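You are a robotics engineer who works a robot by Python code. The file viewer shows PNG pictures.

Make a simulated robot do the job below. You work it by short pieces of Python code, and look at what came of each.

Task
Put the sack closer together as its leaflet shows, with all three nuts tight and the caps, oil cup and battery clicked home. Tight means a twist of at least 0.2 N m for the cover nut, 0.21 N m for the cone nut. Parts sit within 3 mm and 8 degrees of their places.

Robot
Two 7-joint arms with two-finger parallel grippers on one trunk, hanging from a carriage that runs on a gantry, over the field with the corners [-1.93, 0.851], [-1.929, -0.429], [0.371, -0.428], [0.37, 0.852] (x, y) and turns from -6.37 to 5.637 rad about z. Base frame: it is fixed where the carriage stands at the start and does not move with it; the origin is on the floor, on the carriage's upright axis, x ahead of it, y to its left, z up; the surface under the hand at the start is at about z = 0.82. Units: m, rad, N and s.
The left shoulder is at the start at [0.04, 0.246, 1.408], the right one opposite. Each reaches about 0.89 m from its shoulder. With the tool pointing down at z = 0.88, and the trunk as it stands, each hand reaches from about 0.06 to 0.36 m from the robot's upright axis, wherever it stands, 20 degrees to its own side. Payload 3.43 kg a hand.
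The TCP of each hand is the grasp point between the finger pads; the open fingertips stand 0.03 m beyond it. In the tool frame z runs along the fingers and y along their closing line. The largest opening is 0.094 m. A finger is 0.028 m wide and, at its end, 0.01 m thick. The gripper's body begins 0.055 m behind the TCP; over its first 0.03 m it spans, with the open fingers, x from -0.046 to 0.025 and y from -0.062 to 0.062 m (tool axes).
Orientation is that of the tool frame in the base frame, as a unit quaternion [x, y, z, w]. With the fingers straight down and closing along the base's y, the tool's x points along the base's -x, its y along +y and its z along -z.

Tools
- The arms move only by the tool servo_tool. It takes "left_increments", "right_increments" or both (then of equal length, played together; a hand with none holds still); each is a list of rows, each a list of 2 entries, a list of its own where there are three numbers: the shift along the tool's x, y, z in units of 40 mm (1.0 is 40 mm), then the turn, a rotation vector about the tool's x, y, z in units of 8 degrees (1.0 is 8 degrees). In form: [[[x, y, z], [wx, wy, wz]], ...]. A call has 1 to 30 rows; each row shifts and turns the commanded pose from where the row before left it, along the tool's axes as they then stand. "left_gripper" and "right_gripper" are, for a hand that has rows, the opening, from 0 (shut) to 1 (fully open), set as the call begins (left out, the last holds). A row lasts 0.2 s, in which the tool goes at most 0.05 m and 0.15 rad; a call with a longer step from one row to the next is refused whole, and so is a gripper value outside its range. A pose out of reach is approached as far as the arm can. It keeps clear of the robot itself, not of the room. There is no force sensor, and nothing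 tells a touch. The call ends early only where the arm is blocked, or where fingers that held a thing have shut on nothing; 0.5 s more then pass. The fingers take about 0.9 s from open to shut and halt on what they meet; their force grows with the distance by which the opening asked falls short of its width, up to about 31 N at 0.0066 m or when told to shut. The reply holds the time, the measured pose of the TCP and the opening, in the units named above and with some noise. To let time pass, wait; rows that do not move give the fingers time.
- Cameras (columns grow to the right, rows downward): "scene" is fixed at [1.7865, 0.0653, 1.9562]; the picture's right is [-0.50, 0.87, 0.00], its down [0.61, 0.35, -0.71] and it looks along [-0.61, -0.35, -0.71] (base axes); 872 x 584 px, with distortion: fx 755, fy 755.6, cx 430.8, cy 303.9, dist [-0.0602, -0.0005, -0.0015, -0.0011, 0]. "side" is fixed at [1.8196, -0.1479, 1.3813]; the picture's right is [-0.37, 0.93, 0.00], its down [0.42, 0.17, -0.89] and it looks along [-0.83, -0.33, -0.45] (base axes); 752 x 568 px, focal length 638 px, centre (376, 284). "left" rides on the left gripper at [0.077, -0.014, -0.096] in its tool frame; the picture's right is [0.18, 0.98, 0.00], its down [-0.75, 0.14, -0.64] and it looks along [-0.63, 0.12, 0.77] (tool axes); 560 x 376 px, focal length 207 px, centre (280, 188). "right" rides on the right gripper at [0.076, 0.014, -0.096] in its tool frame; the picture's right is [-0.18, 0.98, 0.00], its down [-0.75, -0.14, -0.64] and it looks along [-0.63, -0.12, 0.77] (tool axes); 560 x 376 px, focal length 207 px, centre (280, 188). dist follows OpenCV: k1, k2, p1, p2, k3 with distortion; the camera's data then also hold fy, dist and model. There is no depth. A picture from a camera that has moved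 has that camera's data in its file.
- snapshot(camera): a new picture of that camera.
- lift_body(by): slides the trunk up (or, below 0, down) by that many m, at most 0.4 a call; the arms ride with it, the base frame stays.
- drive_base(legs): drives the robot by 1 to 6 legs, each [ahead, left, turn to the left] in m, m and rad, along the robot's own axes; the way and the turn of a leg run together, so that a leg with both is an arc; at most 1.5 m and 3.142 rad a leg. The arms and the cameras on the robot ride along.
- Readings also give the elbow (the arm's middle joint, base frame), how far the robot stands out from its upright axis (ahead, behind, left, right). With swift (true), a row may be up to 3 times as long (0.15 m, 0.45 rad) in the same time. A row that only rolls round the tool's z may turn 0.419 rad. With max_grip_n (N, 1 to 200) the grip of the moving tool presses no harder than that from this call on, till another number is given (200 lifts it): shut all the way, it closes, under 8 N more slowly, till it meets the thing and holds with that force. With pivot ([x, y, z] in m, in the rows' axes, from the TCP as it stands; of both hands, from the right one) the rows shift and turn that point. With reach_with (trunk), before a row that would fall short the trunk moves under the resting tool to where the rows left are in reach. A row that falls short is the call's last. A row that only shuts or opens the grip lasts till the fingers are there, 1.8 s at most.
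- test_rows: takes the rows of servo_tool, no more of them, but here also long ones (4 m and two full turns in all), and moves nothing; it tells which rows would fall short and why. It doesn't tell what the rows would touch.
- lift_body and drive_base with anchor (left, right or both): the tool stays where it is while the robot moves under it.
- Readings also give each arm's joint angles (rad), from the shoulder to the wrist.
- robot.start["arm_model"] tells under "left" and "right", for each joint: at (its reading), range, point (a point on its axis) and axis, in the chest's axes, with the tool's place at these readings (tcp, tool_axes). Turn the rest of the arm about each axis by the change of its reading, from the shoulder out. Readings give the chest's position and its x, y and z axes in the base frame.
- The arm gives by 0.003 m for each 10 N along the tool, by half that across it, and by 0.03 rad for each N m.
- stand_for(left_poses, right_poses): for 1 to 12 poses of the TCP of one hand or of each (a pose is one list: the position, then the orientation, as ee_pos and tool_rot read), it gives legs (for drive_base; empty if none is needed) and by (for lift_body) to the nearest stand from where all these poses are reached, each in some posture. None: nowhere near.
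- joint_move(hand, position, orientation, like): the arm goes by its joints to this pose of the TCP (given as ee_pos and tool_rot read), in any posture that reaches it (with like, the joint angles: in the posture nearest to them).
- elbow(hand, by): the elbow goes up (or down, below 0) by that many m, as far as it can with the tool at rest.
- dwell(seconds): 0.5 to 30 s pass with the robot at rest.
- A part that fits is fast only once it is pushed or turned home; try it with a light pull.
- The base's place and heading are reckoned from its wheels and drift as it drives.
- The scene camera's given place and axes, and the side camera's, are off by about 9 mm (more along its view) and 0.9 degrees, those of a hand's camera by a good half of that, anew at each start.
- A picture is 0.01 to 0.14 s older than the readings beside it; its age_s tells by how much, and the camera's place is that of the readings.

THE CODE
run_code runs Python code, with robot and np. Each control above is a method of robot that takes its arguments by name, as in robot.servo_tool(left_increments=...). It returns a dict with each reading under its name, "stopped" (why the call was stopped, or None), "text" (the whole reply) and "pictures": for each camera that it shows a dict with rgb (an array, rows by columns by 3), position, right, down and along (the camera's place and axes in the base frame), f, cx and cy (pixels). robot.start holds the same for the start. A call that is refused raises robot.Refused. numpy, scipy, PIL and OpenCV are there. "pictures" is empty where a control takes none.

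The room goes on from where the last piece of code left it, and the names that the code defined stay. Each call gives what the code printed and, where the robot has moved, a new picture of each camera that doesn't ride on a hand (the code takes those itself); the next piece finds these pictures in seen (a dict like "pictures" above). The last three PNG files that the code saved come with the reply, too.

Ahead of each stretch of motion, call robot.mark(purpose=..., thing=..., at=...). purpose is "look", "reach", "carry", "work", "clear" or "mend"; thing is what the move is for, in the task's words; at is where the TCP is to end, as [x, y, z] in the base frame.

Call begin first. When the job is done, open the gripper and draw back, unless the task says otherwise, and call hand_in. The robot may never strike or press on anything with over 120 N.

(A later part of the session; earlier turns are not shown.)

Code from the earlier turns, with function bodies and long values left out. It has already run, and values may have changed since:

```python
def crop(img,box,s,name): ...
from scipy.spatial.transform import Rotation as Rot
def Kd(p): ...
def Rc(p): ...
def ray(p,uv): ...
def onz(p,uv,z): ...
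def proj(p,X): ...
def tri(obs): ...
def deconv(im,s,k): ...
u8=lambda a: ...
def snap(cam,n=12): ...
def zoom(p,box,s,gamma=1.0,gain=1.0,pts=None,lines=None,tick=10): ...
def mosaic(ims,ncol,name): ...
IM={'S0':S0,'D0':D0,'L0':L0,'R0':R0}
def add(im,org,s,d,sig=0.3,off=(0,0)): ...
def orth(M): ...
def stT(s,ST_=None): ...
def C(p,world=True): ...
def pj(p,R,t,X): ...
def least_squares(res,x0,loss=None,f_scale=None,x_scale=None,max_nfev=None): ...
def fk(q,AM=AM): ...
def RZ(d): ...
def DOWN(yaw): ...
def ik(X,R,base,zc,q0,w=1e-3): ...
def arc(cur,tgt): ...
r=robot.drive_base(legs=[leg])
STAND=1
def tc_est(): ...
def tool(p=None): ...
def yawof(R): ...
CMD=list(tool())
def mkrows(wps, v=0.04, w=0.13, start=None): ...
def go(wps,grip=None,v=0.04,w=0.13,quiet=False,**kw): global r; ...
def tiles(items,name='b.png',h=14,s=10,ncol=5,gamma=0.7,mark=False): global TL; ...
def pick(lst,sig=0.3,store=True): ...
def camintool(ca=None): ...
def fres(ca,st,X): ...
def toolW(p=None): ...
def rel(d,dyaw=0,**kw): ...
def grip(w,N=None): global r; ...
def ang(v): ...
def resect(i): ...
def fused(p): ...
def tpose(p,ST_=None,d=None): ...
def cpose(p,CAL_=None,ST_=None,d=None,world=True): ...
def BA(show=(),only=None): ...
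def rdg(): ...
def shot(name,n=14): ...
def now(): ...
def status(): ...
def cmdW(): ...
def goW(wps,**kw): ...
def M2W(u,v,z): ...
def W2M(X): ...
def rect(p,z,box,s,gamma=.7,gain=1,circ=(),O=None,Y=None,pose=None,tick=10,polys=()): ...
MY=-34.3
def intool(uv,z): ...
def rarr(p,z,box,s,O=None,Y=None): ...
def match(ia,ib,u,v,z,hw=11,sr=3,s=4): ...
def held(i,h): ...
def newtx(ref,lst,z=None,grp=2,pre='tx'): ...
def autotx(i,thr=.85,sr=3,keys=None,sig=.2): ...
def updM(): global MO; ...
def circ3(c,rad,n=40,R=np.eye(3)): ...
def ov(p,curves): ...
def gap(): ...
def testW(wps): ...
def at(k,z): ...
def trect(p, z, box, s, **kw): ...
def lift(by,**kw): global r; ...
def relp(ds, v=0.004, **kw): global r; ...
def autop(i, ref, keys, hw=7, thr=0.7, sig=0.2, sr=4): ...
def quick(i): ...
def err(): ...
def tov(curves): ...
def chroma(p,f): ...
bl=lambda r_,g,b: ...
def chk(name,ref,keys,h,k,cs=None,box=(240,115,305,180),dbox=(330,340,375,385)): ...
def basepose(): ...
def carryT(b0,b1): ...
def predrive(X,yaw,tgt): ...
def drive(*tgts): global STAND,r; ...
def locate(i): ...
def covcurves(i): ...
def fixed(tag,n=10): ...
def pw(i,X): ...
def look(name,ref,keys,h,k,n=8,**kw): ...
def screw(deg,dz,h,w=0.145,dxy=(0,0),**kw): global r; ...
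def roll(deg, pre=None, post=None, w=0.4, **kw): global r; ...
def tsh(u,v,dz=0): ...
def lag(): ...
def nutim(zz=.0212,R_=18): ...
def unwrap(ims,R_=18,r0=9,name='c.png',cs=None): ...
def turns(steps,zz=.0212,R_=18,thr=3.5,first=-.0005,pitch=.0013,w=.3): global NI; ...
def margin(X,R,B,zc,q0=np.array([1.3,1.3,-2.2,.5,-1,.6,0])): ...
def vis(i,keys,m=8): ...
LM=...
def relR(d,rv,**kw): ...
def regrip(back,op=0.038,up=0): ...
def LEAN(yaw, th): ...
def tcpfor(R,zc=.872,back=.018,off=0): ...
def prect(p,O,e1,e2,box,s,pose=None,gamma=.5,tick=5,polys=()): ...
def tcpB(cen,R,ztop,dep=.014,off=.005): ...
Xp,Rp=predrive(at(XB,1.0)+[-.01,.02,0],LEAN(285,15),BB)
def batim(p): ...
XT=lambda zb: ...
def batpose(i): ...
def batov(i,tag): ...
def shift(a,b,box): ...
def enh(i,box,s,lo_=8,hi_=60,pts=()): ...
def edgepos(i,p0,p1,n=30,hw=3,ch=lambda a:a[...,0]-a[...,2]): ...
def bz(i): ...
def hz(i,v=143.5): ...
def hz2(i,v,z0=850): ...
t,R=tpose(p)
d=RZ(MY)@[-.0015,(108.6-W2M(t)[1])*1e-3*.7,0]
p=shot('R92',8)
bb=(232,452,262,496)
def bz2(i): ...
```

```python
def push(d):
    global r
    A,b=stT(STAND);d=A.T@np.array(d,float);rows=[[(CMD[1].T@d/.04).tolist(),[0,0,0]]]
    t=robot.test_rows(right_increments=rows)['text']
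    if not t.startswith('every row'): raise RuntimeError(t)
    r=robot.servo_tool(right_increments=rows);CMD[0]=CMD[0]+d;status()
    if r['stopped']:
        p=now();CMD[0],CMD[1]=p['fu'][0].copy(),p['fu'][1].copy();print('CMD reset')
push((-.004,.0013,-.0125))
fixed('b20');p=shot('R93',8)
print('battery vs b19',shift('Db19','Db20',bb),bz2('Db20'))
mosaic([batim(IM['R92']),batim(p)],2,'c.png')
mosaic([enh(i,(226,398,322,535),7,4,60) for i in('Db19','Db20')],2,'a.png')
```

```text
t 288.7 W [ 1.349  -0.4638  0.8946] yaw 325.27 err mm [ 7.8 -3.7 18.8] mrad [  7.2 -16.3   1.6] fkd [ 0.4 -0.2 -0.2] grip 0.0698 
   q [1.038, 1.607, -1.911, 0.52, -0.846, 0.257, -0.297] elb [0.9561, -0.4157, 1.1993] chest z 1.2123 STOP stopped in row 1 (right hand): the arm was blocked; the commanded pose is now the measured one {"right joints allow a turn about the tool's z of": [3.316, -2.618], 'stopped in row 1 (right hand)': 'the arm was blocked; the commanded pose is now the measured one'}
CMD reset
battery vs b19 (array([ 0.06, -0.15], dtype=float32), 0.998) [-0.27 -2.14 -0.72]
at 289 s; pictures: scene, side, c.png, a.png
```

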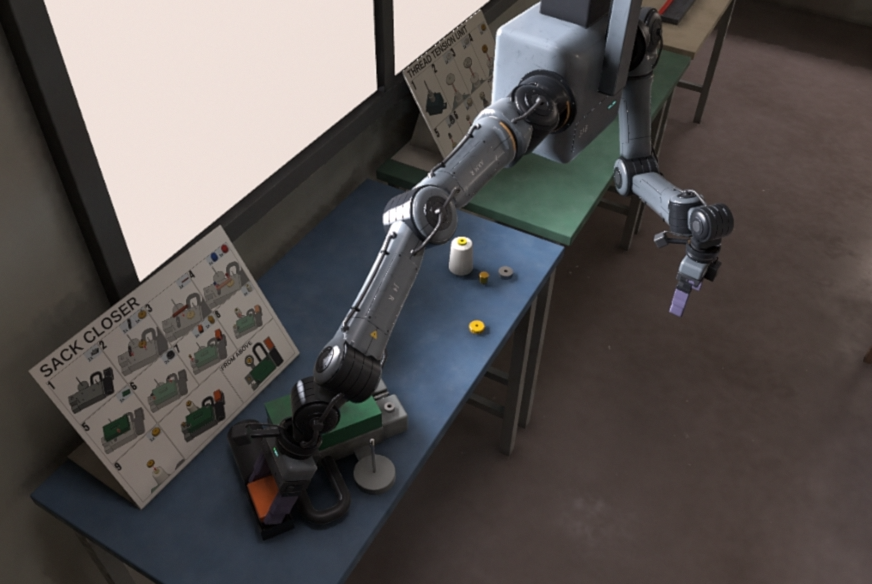

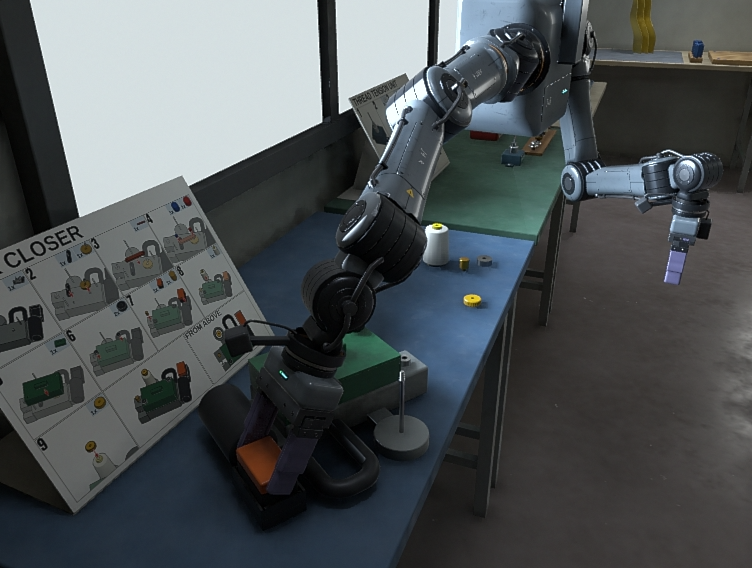

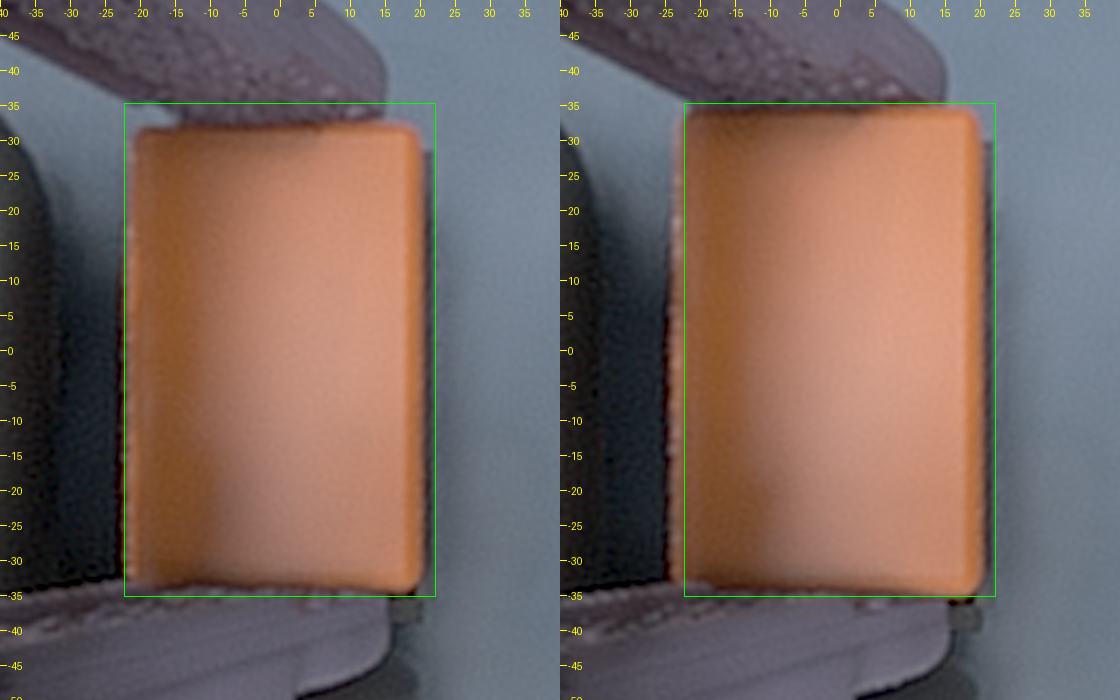

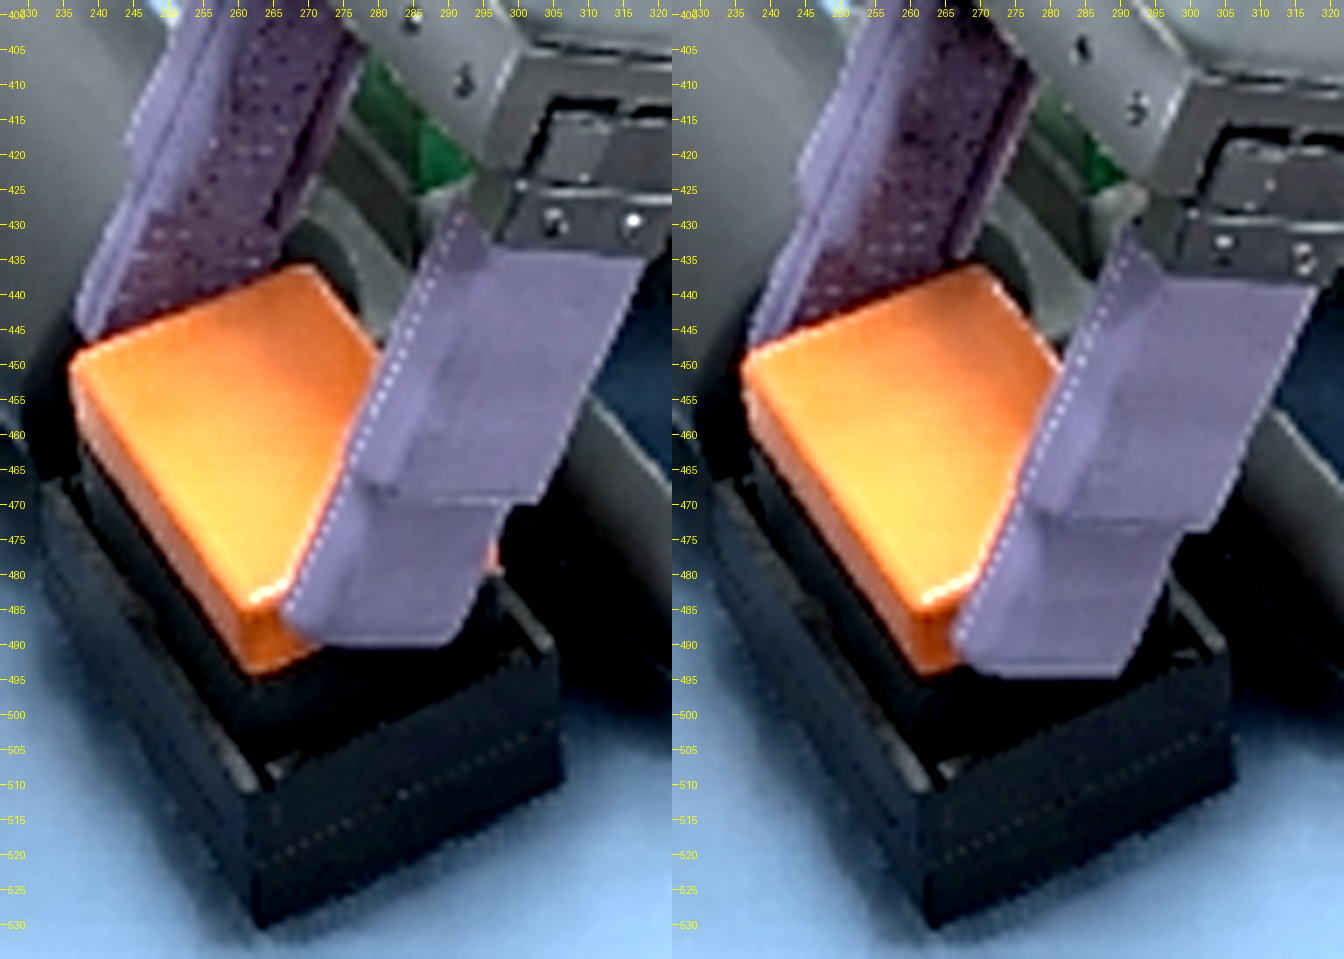

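```python
for k,dz in enumerate((.002,.001,.001)):
    relp([(.0004 if k==0 else 0,0,dz)],v=.005)
    fixed('c%d'%k);m=bz2('Dc%d'%k);print('  >>',k,m,shift('Db20','Dc%d'%k,bb),'finger',shift('Db20','Dc%d'%k,(280,440,325,485))[0])
    if m[0]<-.6: break
```

```text
t 289.3 W [ 1.3478 -0.4635  0.8982] yaw 325.26 err mm [-1.1  0.   1. ] mrad [-1.7 -7.5  1. ] fkd [ 0.9  1.2 -0.2] grip 0.0698 
   q [1.045, 1.607, -1.892, 0.506, -0.86, 0.246, -0.321] elb [0.9545, -0.4145, 1.1988] chest z 1.2138   {"right joints allow a turn about the tool's z of": [3.316, -2.618]}
  >> 0 [-2.28 -1.52 -0.79] (array([ 0.09, -2.4 ], dtype=float32), 0.989) finger [-0.46 -1.55]
at 289 s; pictures: scene, side
```

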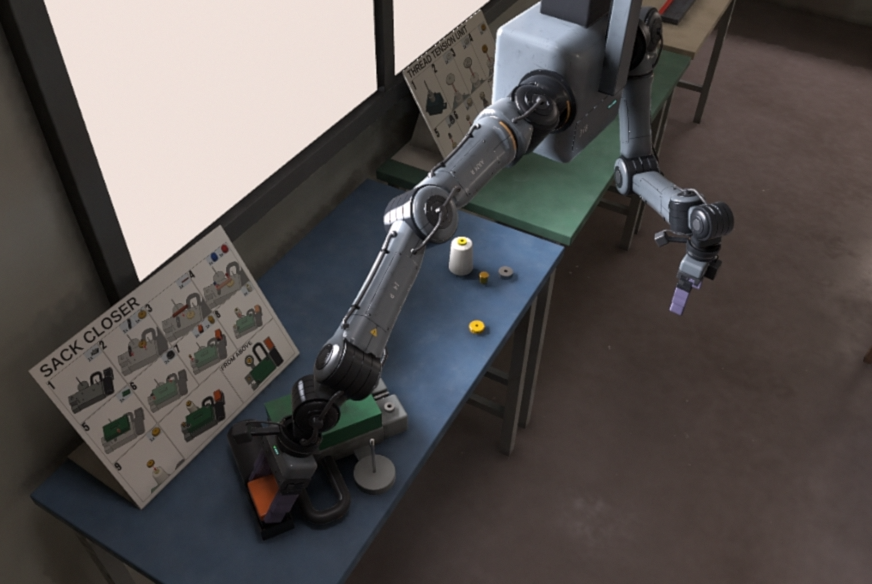

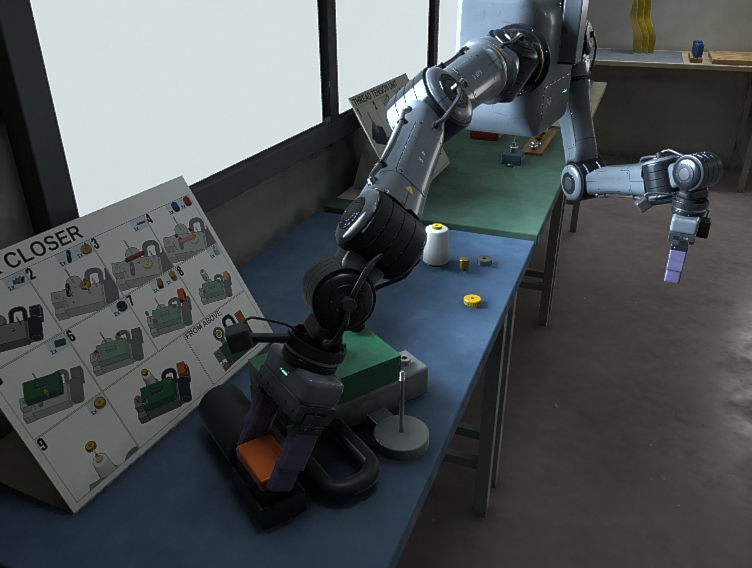

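```python
relp([(0,0,.015)],v=.008)
relp([(0,0,-.0168),(-.0036,.0012,-.0115)],v=.005)
fixed('c1');print('  >> pressed',bz2('Dc1'),shift('Db20','Dc1',bb))
if not r['stopped']:
    relp([(.0034,-.0011,.009)],v=.005)
    fixed('c2');print('  >> 1 mm below neutral',bz2('Dc2'),shift('Db20','Dc2',bb))
```

```text
t 290.2 W [ 1.3439 -0.4635  0.9127] yaw 325.78 err mm [-5.  -0.   0.5] mrad [-3.2  7.3  4.7] fkd [ 0.3 -0.9 -0.3] grip 0.0697 
   q [1.08, 1.623, -1.806, 0.482, -0.944, 0.19, -0.431] elb [0.9557, -0.4155, 1.2031] chest z 1.213   {"right joints allow a turn about the tool's z of": [3.491, -2.618]}
t 292.4 W [ 1.344  -0.4644  0.9098] yaw 325.29 err mm [-1.3 -2.1 26. ] mrad [ 1.8  5.7 -1.1] fkd [ 1.  -1.3  1.6] grip 0.0698 
   q [1.059, 1.644, -1.801, 0.531, -0.93, 0.185, -0.394] elb [0.9553, -0.4247, 1.2071] chest z 1.2134 STOP stopped in row 9 (right hand): the arm was blocked; the commanded pose is now the measured one {"right joints allow a turn about the tool's z of": [3.491, -4.014], 'stopped in row 9 (right hand)': 'the arm was blocked; the commanded pose is now the measured one'}
  >> pressed [-1.6   1.08 -1.96] (array([ -0.42, -15.62], dtype=float32), 0.969)
at 292 s; pictures: scene, side
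```

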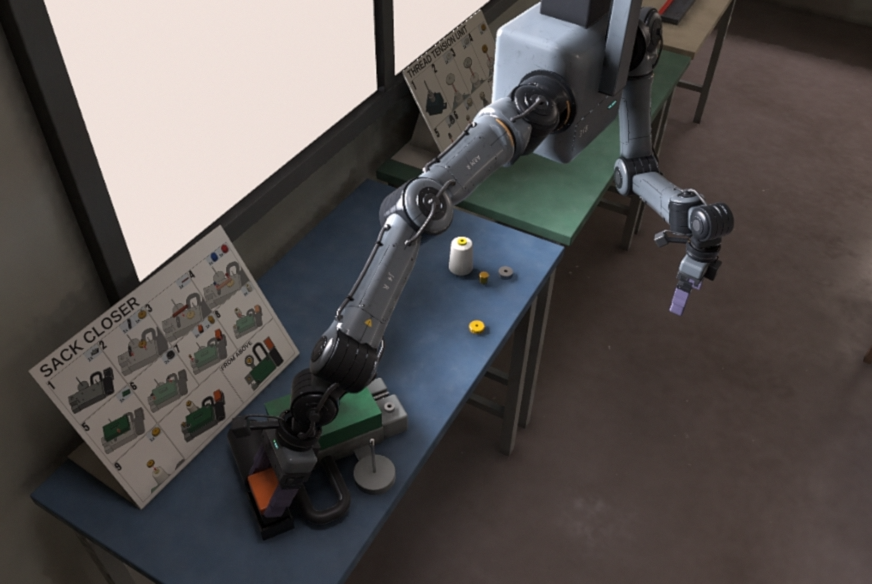

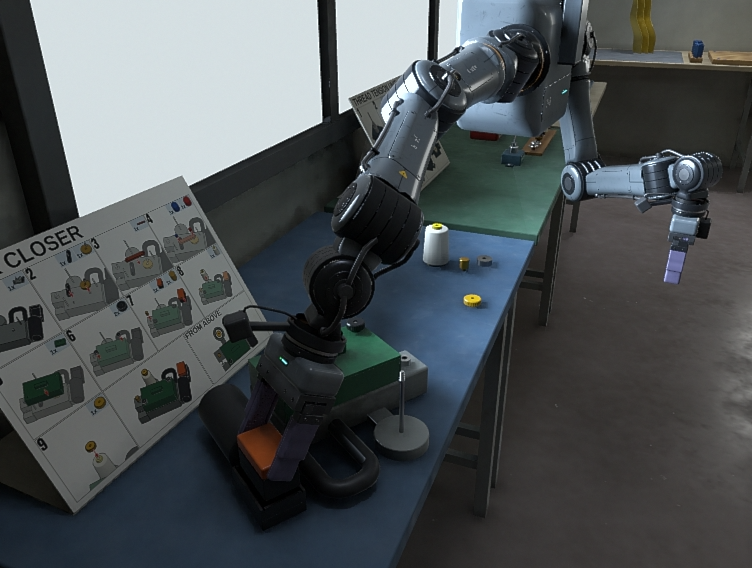

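```python
p=shot('R94',8);CMD[0],CMD[1]=tpose(p) and (p['fu'][0].copy(),p['fu'][1].copy())
print(W2M(tpose(p)[0]),W2M(tpose(IM['R93'])[0]))
mosaic([batim(IM['R93']),batim(p)],2,'c.png')
mosaic([enh(i,(226,398,322,535),7,4,60) for i in('Db20','Dc1')],2,'a.png')
print('machine',shift('Dn2','Dc1',(365,395,440,470)),shift('Sn2','Sc1',(345,420,410,500)))
```

```text
[126.7646 105.4279  40.6347] [129.9596 108.7038  25.9815]
machine (array([0.54, 0.15], dtype=float32), 0.95) (array([0.54, 0.18], dtype=float32), 0.94)
at 292 s; pictures: c.png, a.png
```

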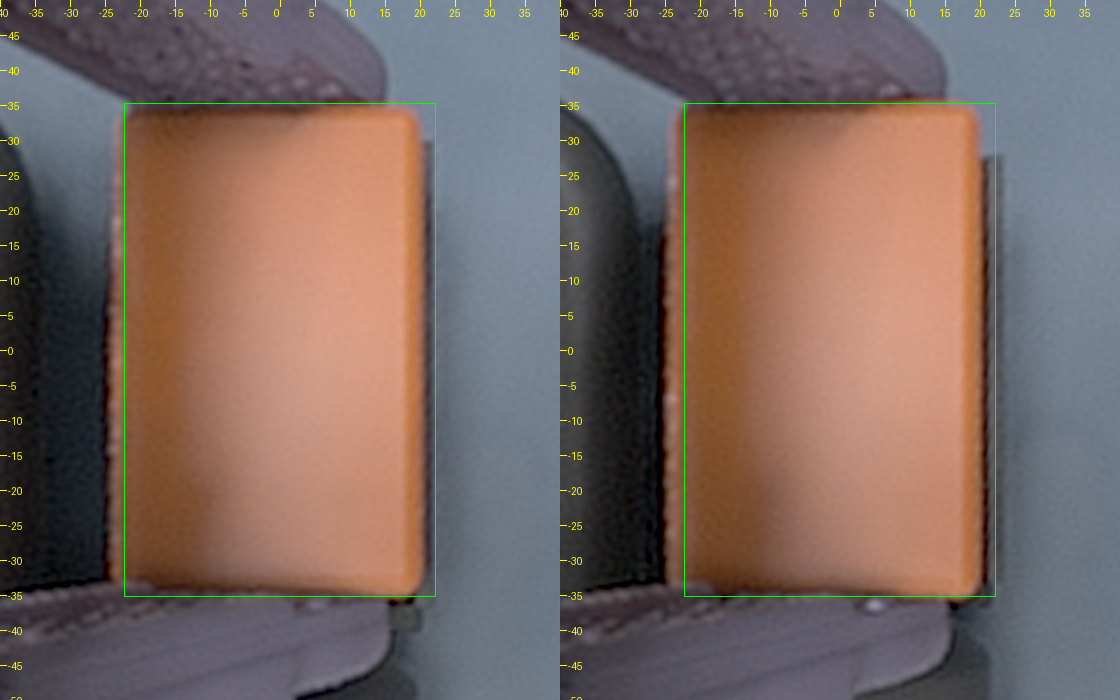

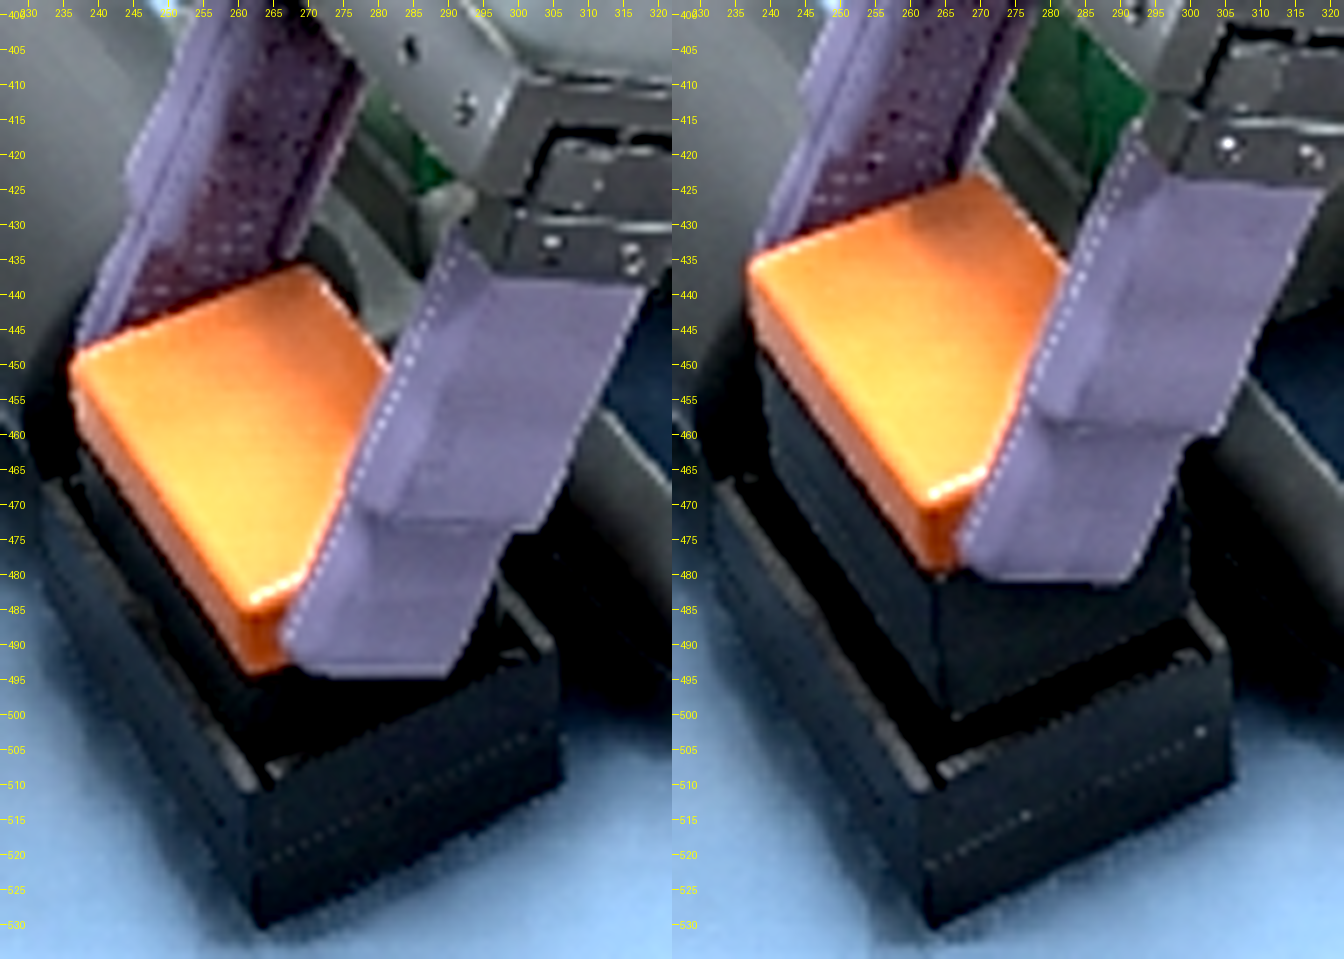

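```python
robot.mark(purpose='mend',thing='battery',at=[1.349,-.464,.895])
d=RZ(MY)@[.0033,.0033,0]
relp([(0,0,.003),(d[0],d[1],.001)],v=.008)
p=shot('R95',8);t,R=tpose(p);print(W2M(t),np.degrees(Rot.from_matrix(RZ(MY).T@R@tpose(IM['R93'])[1].T@RZ(MY)).as_rotvec()))
fixed('c3');mosaic([enh(i,(226,398,322,535),7,4,60) for i in('Dc1','Dc3')],2,'a.png')
```

```text
t 293.4 W [ 1.3444 -0.4635  0.9096] yaw 325.26 err mm [-4.3  0.  -4.3] mrad [-2.1  7.8 -3.9] fkd [ 1.5 -0.2  0.7] grip 0.0698 
   q [1.038, 1.595, -1.815, 0.44, -0.934, 0.244, -0.407] elb [0.9535, -0.4109, 1.1942] chest z 1.2136   {"right joints allow a turn about the tool's z of": [3.316, -2.618]}
[126.5382 106.3449  40.3679] [-0.4513  0.6336 -0.2861]
at 293 s; pictures: scene, side, a.png
```

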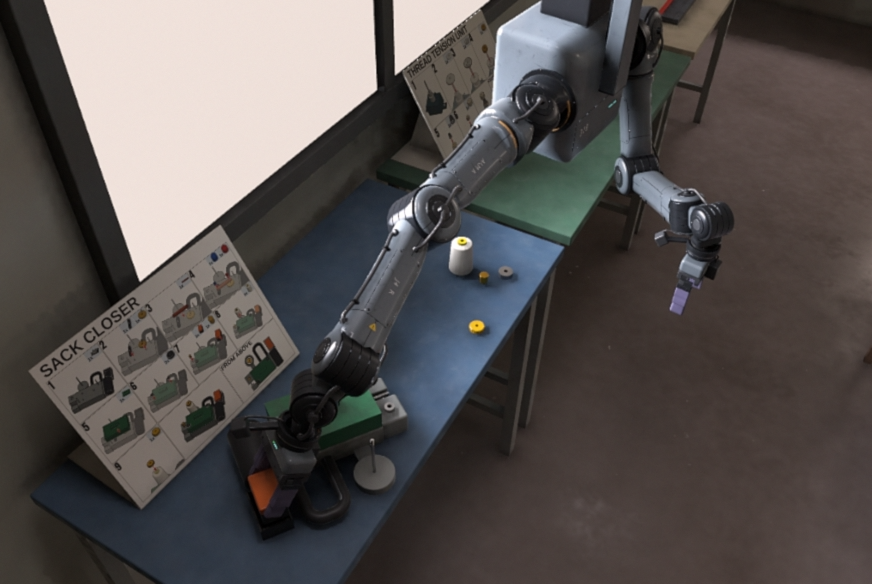

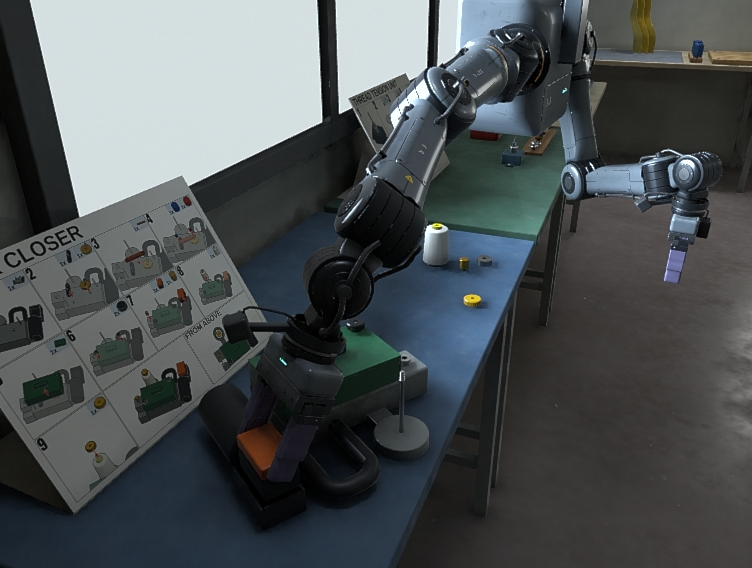

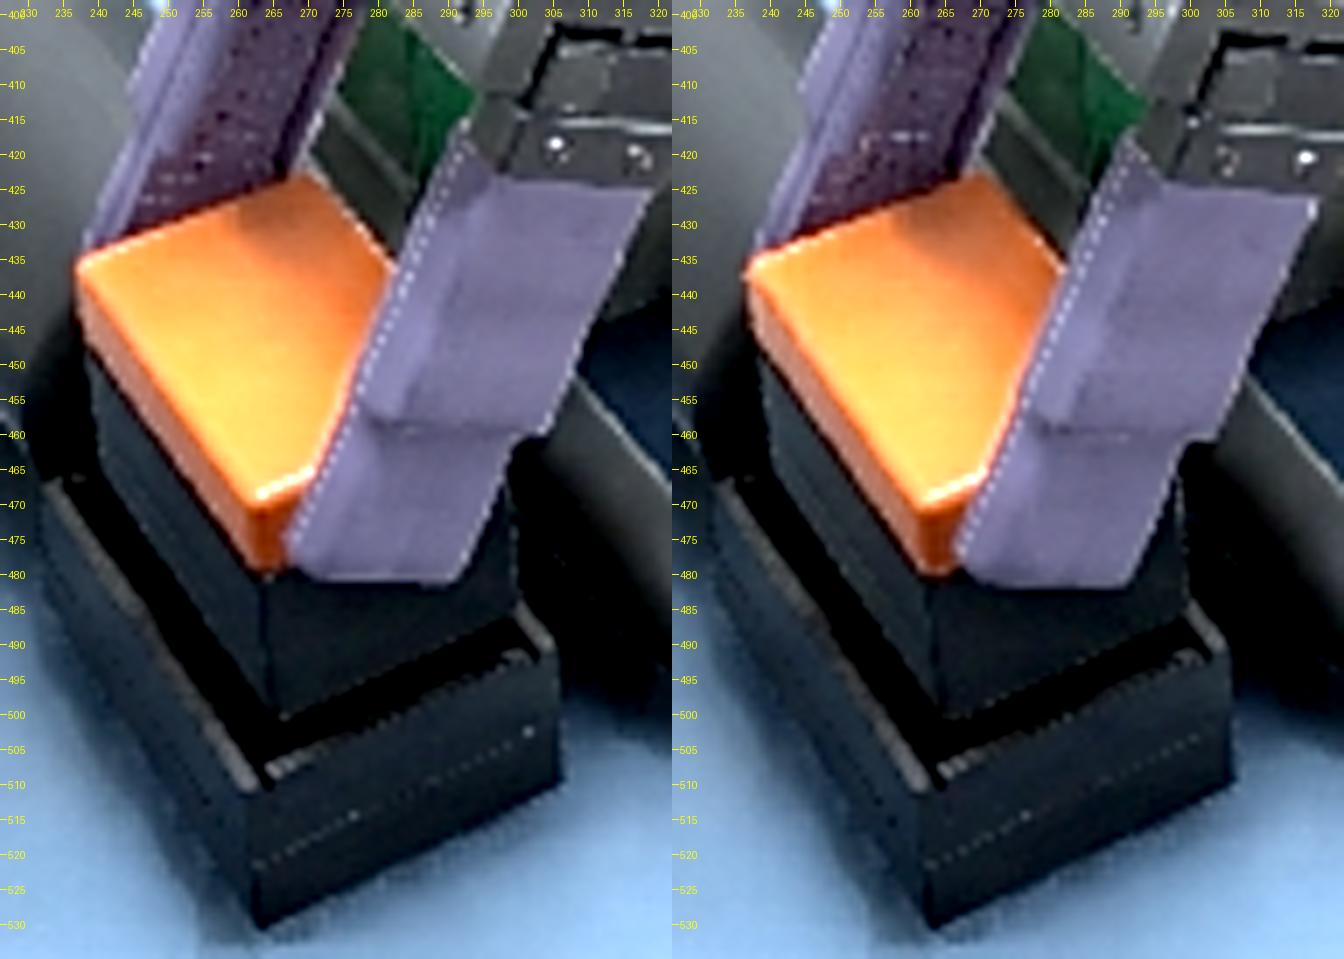

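```python
relp([(.001,0,.005)],v=.008)
def rep(i):
    p=shot(i,6);t,R=tpose(p);rv=Rot.from_matrix(R@tpose(IM['R93'])[1].T).as_rotvec();print('  uvz',W2M(t).round(1),'rot deg',np.degrees(RZ(MY).T@rv).round(2));return t,rv
t,rv=rep('R96')
```

```text
t 294.1 W [ 1.3446 -0.4641  0.9131] yaw 325.12 err mm [-5.  -0.6 -5.7] mrad [ 0.   9.8 -6. ] fkd [1.9 0.4 0.2] grip 0.0698 
   q [1.042, 1.587, -1.803, 0.414, -0.948, 0.246, -0.429] elb [0.9586, -0.406, 1.1965] chest z 1.2136   {"right joints allow a turn about the tool's z of": [3.316, -2.443]}
  uvz [127.  106.   43.9] rot deg [-0.42  0.79 -0.41]
at 294 s; pictures: scene, side
```

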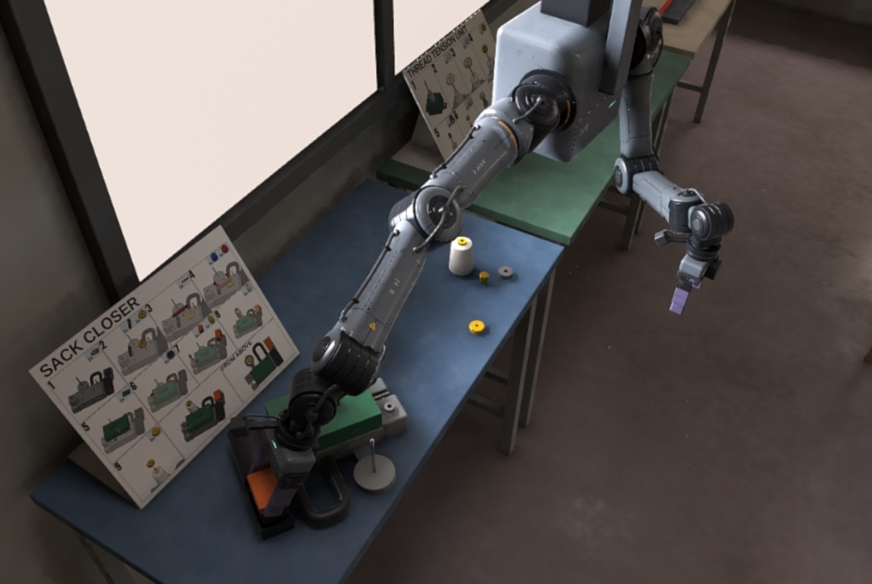

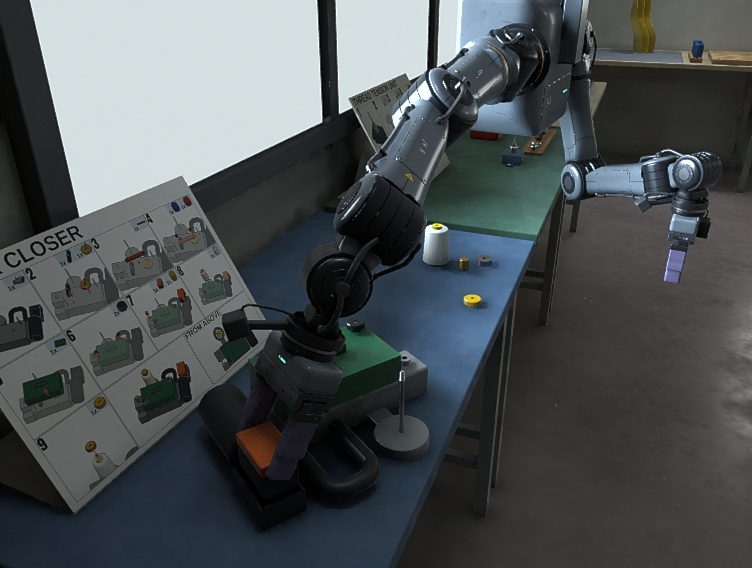

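```python
p=IM['R96'];CMD[0],CMD[1]=p['fu'][0].copy(),p['fu'][1].copy()
d=RZ(MY)@[.0033,.0025,0];c0,R0=cmdW();R1=Rot.from_rotvec(-.8*rv).as_matrix()@R0
goW([(c0+d,R1)],v=.01)
t,rv=rep('R97')
uvz=W2M(t)
if abs(uvz[0]-130.2)<1.3 and abs(uvz[1]-108.5)<1.3:
    d=RZ(MY)@[(130.2-uvz[0])*.6e-3,(108.5-uvz[1])*.6e-3,0]
    relp([(d[0],d[1],-.002),(0,0,-.011)],v=.005);t,rv=rep('R98')
```

```text
t 294.7 W [ 1.3482 -0.4651  0.9139] yaw 325.89 err mm [-0.5 -1.2  0.8] mrad [-11.3   6.6   3.7] fkd [ 2.2 -0.4  0.4] grip 0.0698 
   q [1.021, 1.559, -1.817, 0.367, -0.937, 0.274, -0.435] elb [0.9562, -0.3996, 1.1884] chest z 1.2139   {"right joints allow a turn about the tool's z of": [3.316, -2.443]}
  uvz [130.6 107.2  44.7] rot deg [-0.83  0.1   0.13]
at 295 s; pictures: scene, side
```

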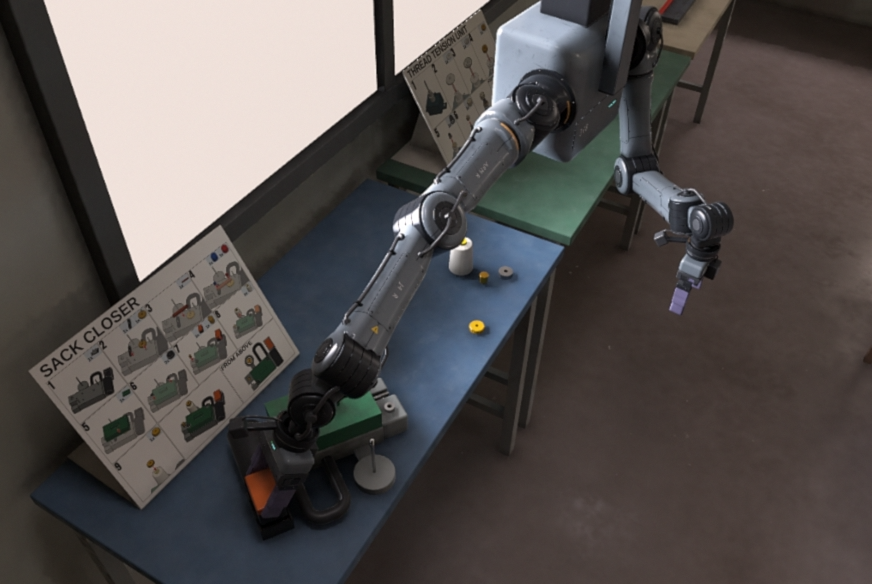

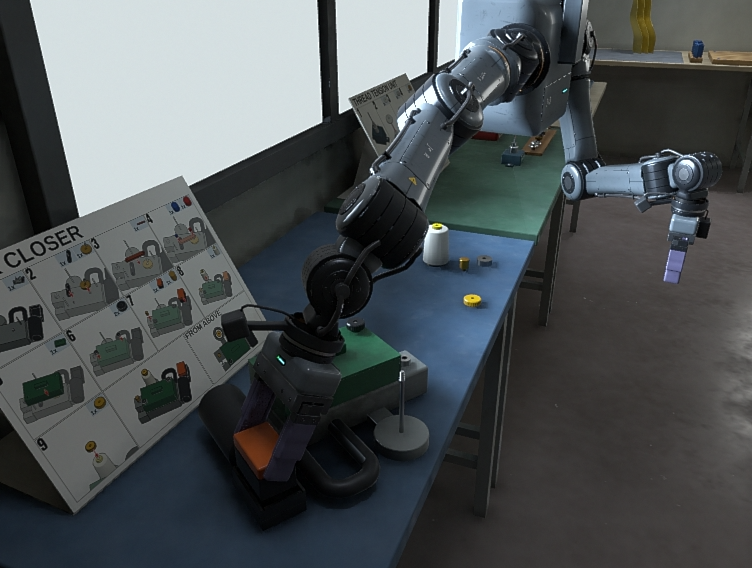

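```python
d=RZ(MY)@[-.0002,.0012,0]
relp([(d[0],d[1],-.002),(0,0,-.011)],v=.005);t,rv=rep('R98')
fixed('c4');print(bz2('Dc4'),shift('Db20','Dc4',bb))
```

```text
t 296.0 W [ 1.3491 -0.4645  0.9015] yaw 325.78 err mm [-0.1 -1.7  1.4] mrad [-7.6  6.   3.7] fkd [ 2.   0.3 -0.1] grip 0.0698 
   q [0.956, 1.545, -1.855, 0.384, -0.873, 0.333, -0.344] elb [0.9548, -0.3988, 1.1833] chest z 1.2138   {"right joints allow a turn about the tool's z of": [3.491, -2.618]}
  uvz [131.  108.2  32.3] rot deg [-0.63  0.2   0.13]
[-3.16 -1.95 -1.  ] (array([-0.69, -4.38], dtype=float32), 0.989)
at 296 s; pictures: scene, side
```

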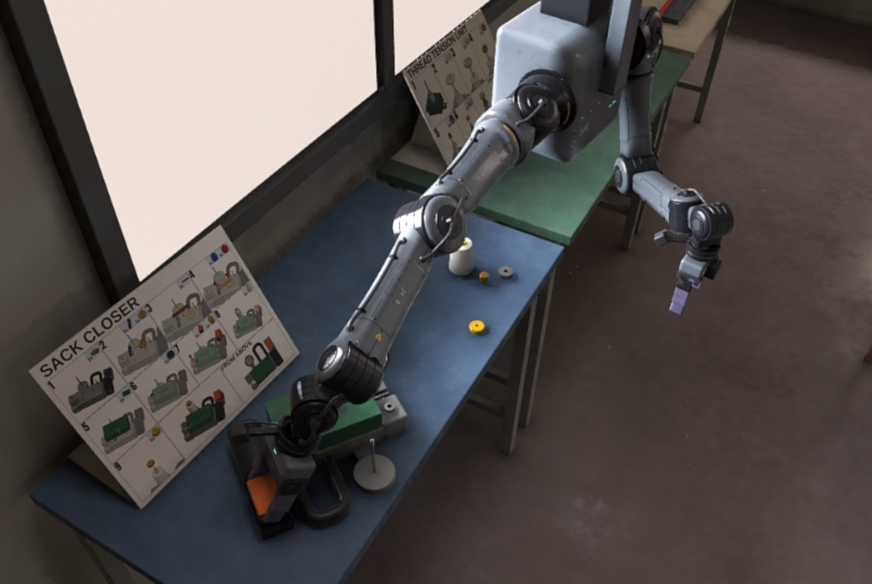

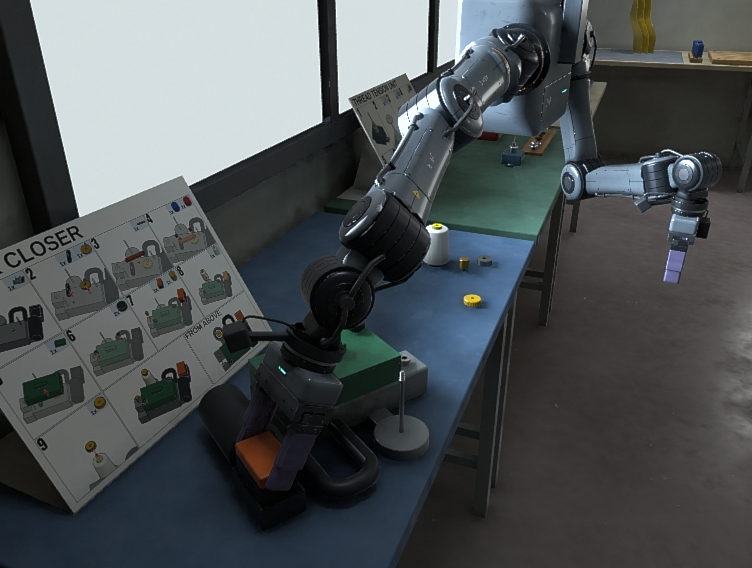

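```python
robot.mark(purpose='work',thing='battery',at=[1.349,-.464,.895])
relp([(-.0003,.0003,-.005),(-.0038,.0012,-.0125)],v=.005)
fixed('c5');print('  >> pressed',bz2('Dc5'),shift('Db20','Dc5',bb))
if not r['stopped']:
    relp([(.0036,-.0011,.0105)],v=.005)
    fixed('c6');print('  >> 0.7 mm below neutral',bz2('Dc6'),shift('Dc5','Dc6',bb))
```

```text
t 297.7 W [ 1.3499 -0.4635  0.8942] yaw 325.67 err mm [ 4.8 -2.3 11.6] mrad [-8.   2.4  2.7] fkd [-0.5 -0.7 -0. ] grip 0.0698 
   q [0.93, 1.569, -1.857, 0.456, -0.838, 0.318, -0.288] elb [0.9553, -0.4047, 1.1893] chest z 1.2139   {"right joints allow a turn about the tool's z of": [3.142, -2.793]}
  >> pressed [-0.32 -2.23 -0.8 ] (array([-0.09, -0.05], dtype=float32), 0.999)
t 298.8 W [ 1.3497 -0.4638  0.894 ] yaw 325.68 err mm [ 0.9 -1.4  0.9] mrad [-7.2  5.3  2.3] fkd [ 0.2  0.4 -0.6] grip 0.0698 
   q [0.92, 1.536, -1.868, 0.391, -0.84, 0.358, -0.298] elb [0.9559, -0.3958, 1.1831] chest z 1.213   {"right joints allow a turn about the tool's z of": [3.491, -2.618]}
  >> 0.7 mm below neutral [-0.31 -2.11 -0.7 ] (array([-0.04,  0.01], dtype=float32), 0.999)
at 299 s; pictures: scene, side
```

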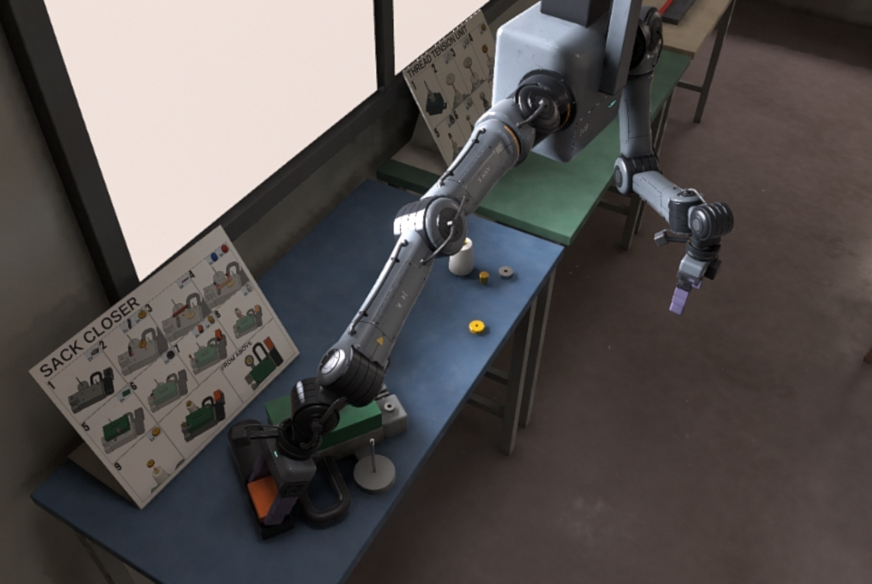

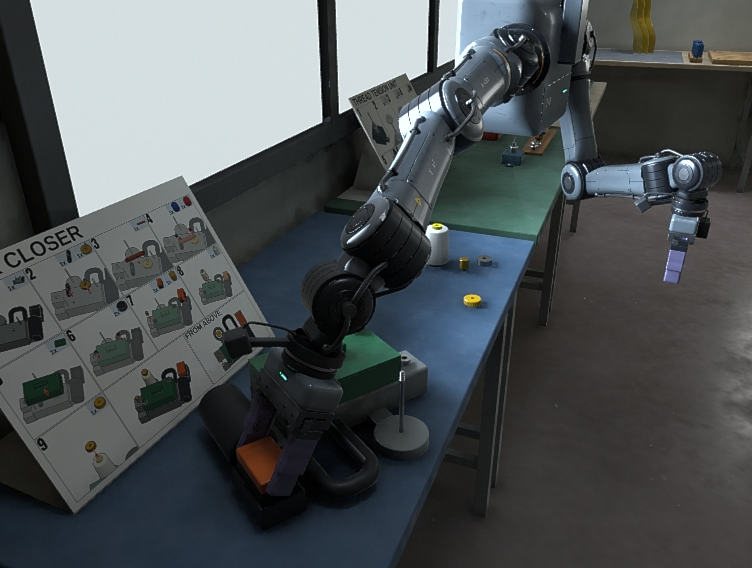

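```python
relp([(.0003,0,.0013)],v=.005)
fixed('c7');print('  >> pull',bz2('Dc7'),shift('Dc5','Dc7',bb))
```

```text
t 299.1 W [ 1.3496 -0.4641  0.8941] yaw 325.67 err mm [ 0.6 -1.7 -0.3] mrad [-6.9  5.1  2.3] fkd [ 0.  -0.4 -0.3] grip 0.0698 
   q [0.92, 1.538, -1.868, 0.393, -0.84, 0.358, -0.298] elb [0.9559, -0.3958, 1.1831] chest z 1.2131   {"right joints allow a turn about the tool's z of": [3.316, -2.618]}
  >> pull [-0.31 -2.25 -0.77] (array([-0.01,  0.03], dtype=float32), 1.0)
at 299 s; pictures: scene, side
```

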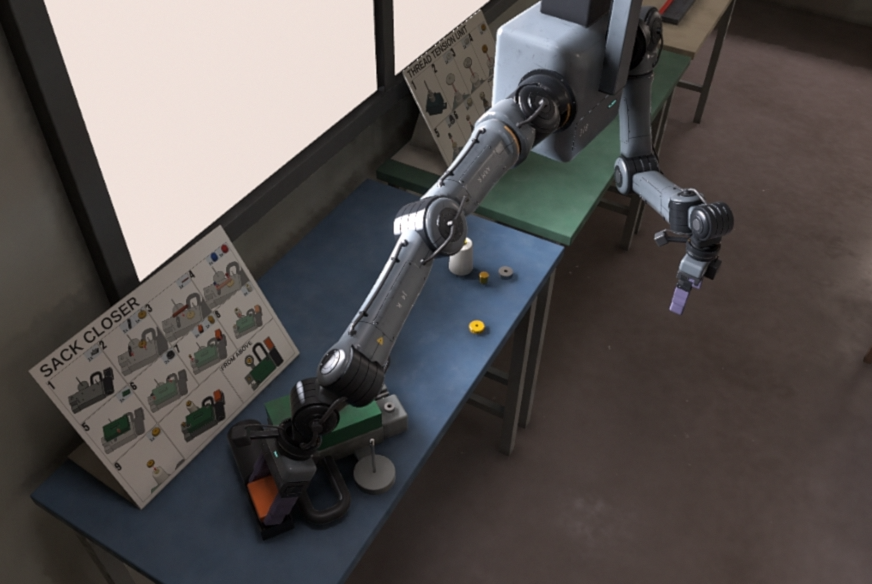

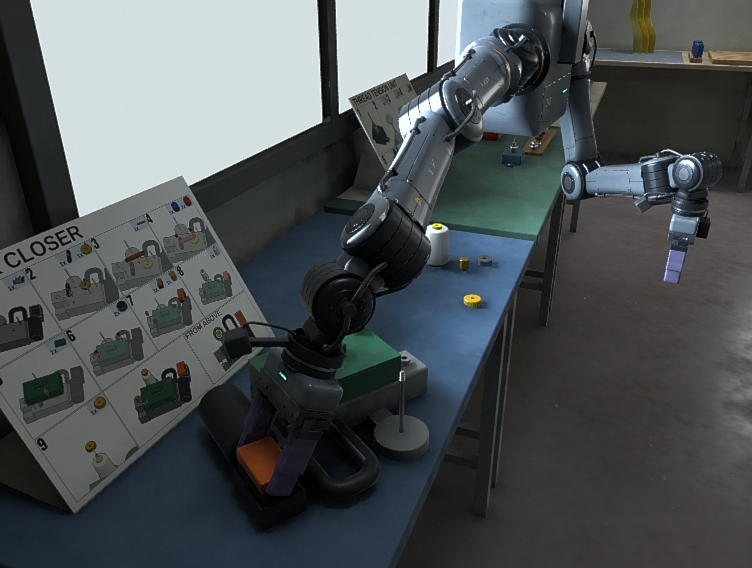

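```python
robot.mark(purpose='clear',thing='battery',at=[1.349,-.464,1.005])
grip(.0745)
fixed('c8');print('  >> free',bz2('Dc8'),shift('Dc5','Dc8',bb),'unlatched was',bz2('Db8'))
```

```text
t 300.2 W [ 1.3506 -0.4653  0.8969] yaw 325.64 err mm [ 1.5 -2.9  2.5] mrad [-7.5  2.9  2.3] fkd [ 0.3 -1.1  1.9] grip 0.0744 
   q [0.923, 1.541, -1.864, 0.391, -0.843, 0.354, -0.307] elb [0.9524, -0.398, 1.1822] chest z 1.2145   {"right joints allow a turn about the tool's z of": [3.316, -2.618]}
  >> free [-0.3  -2.26 -0.79] (array([-0.06,  0.17], dtype=float32), 0.999) unlatched was [-1.11 -1.84 -1.08]
at 300 s; pictures: scene, side
```

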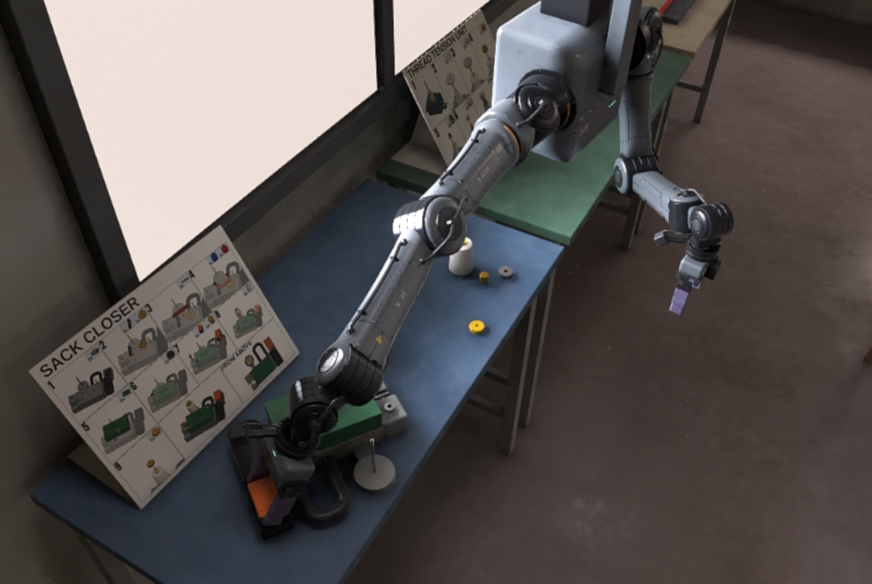

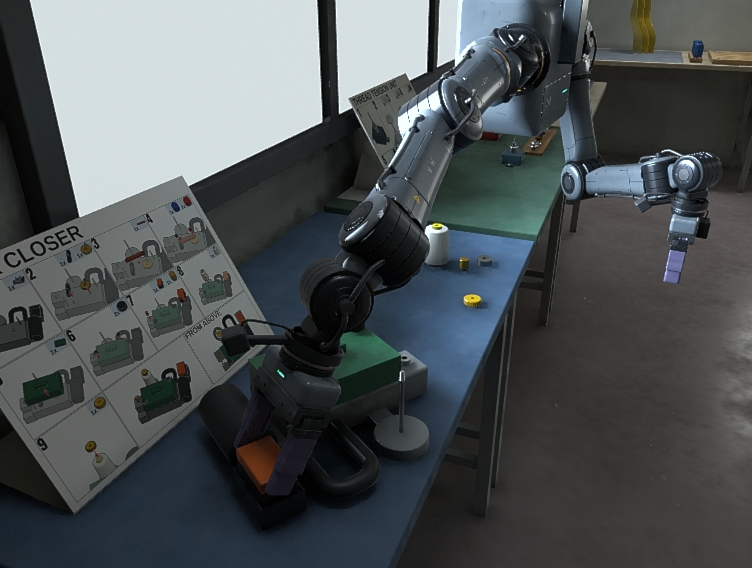

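```python
lift(.11)
fixed('c9');print('battery',bz('Dc9'),'latched was',bz('Db16'),'unlatched',bz('Db13'))
p=shot('R99');CMD[0],CMD[1]=p['fu'][0].copy(),p['fu'][1].copy()
BO=(-.075,-.36,75)
robot.mark(purpose='reach',thing='oil cup',at=[.668,-.418,.862])
Xp,Rp=predrive(at('oil',.99)+[.03,0,0],292,BO);print(Xp)
goW([(Xp,Rp)],v=.04,grip=.042)
p=shot('R100')
drive(BO)
p=shot('R101');fixed('n3')
mosaic([zoom(IM[i],(0,0,560,300),2.5,.6,tick=50) for i in('R100','R101')],1,'a.png')
tiles(vis('R100',LM[:18])+vis('R101',['oil','cone','grey','ynut','tabc']),mark=True)
```

```text
t 302.1 W [ 1.3494 -0.464   1.0056] yaw 325.71 err mm [ 0.4 -1.6  3.5] mrad [-6.8  5.8  2.8] fkd [ 0.   0.6 -1. ] grip 0.0749 
   q [1.031, 1.541, -1.984, 0.398, -0.838, 0.361, -0.293] elb [0.9531, -0.3989, 1.2909] chest z 1.3222   {}
battery [ 0.99 -1.64] latched was [ 1.   -2.01] unlatched [ 0.09 -1.63]
Traceback (most recent call last):
  File "code139", line 3, in <module>
    p=shot('R99');CMD[0],CMD[1]=p['fu'][0].copy(),p['fu'][1].copy()
                                ~^^^^^^
KeyError: 'fu'
at 302 s; pictures: scene, side
```

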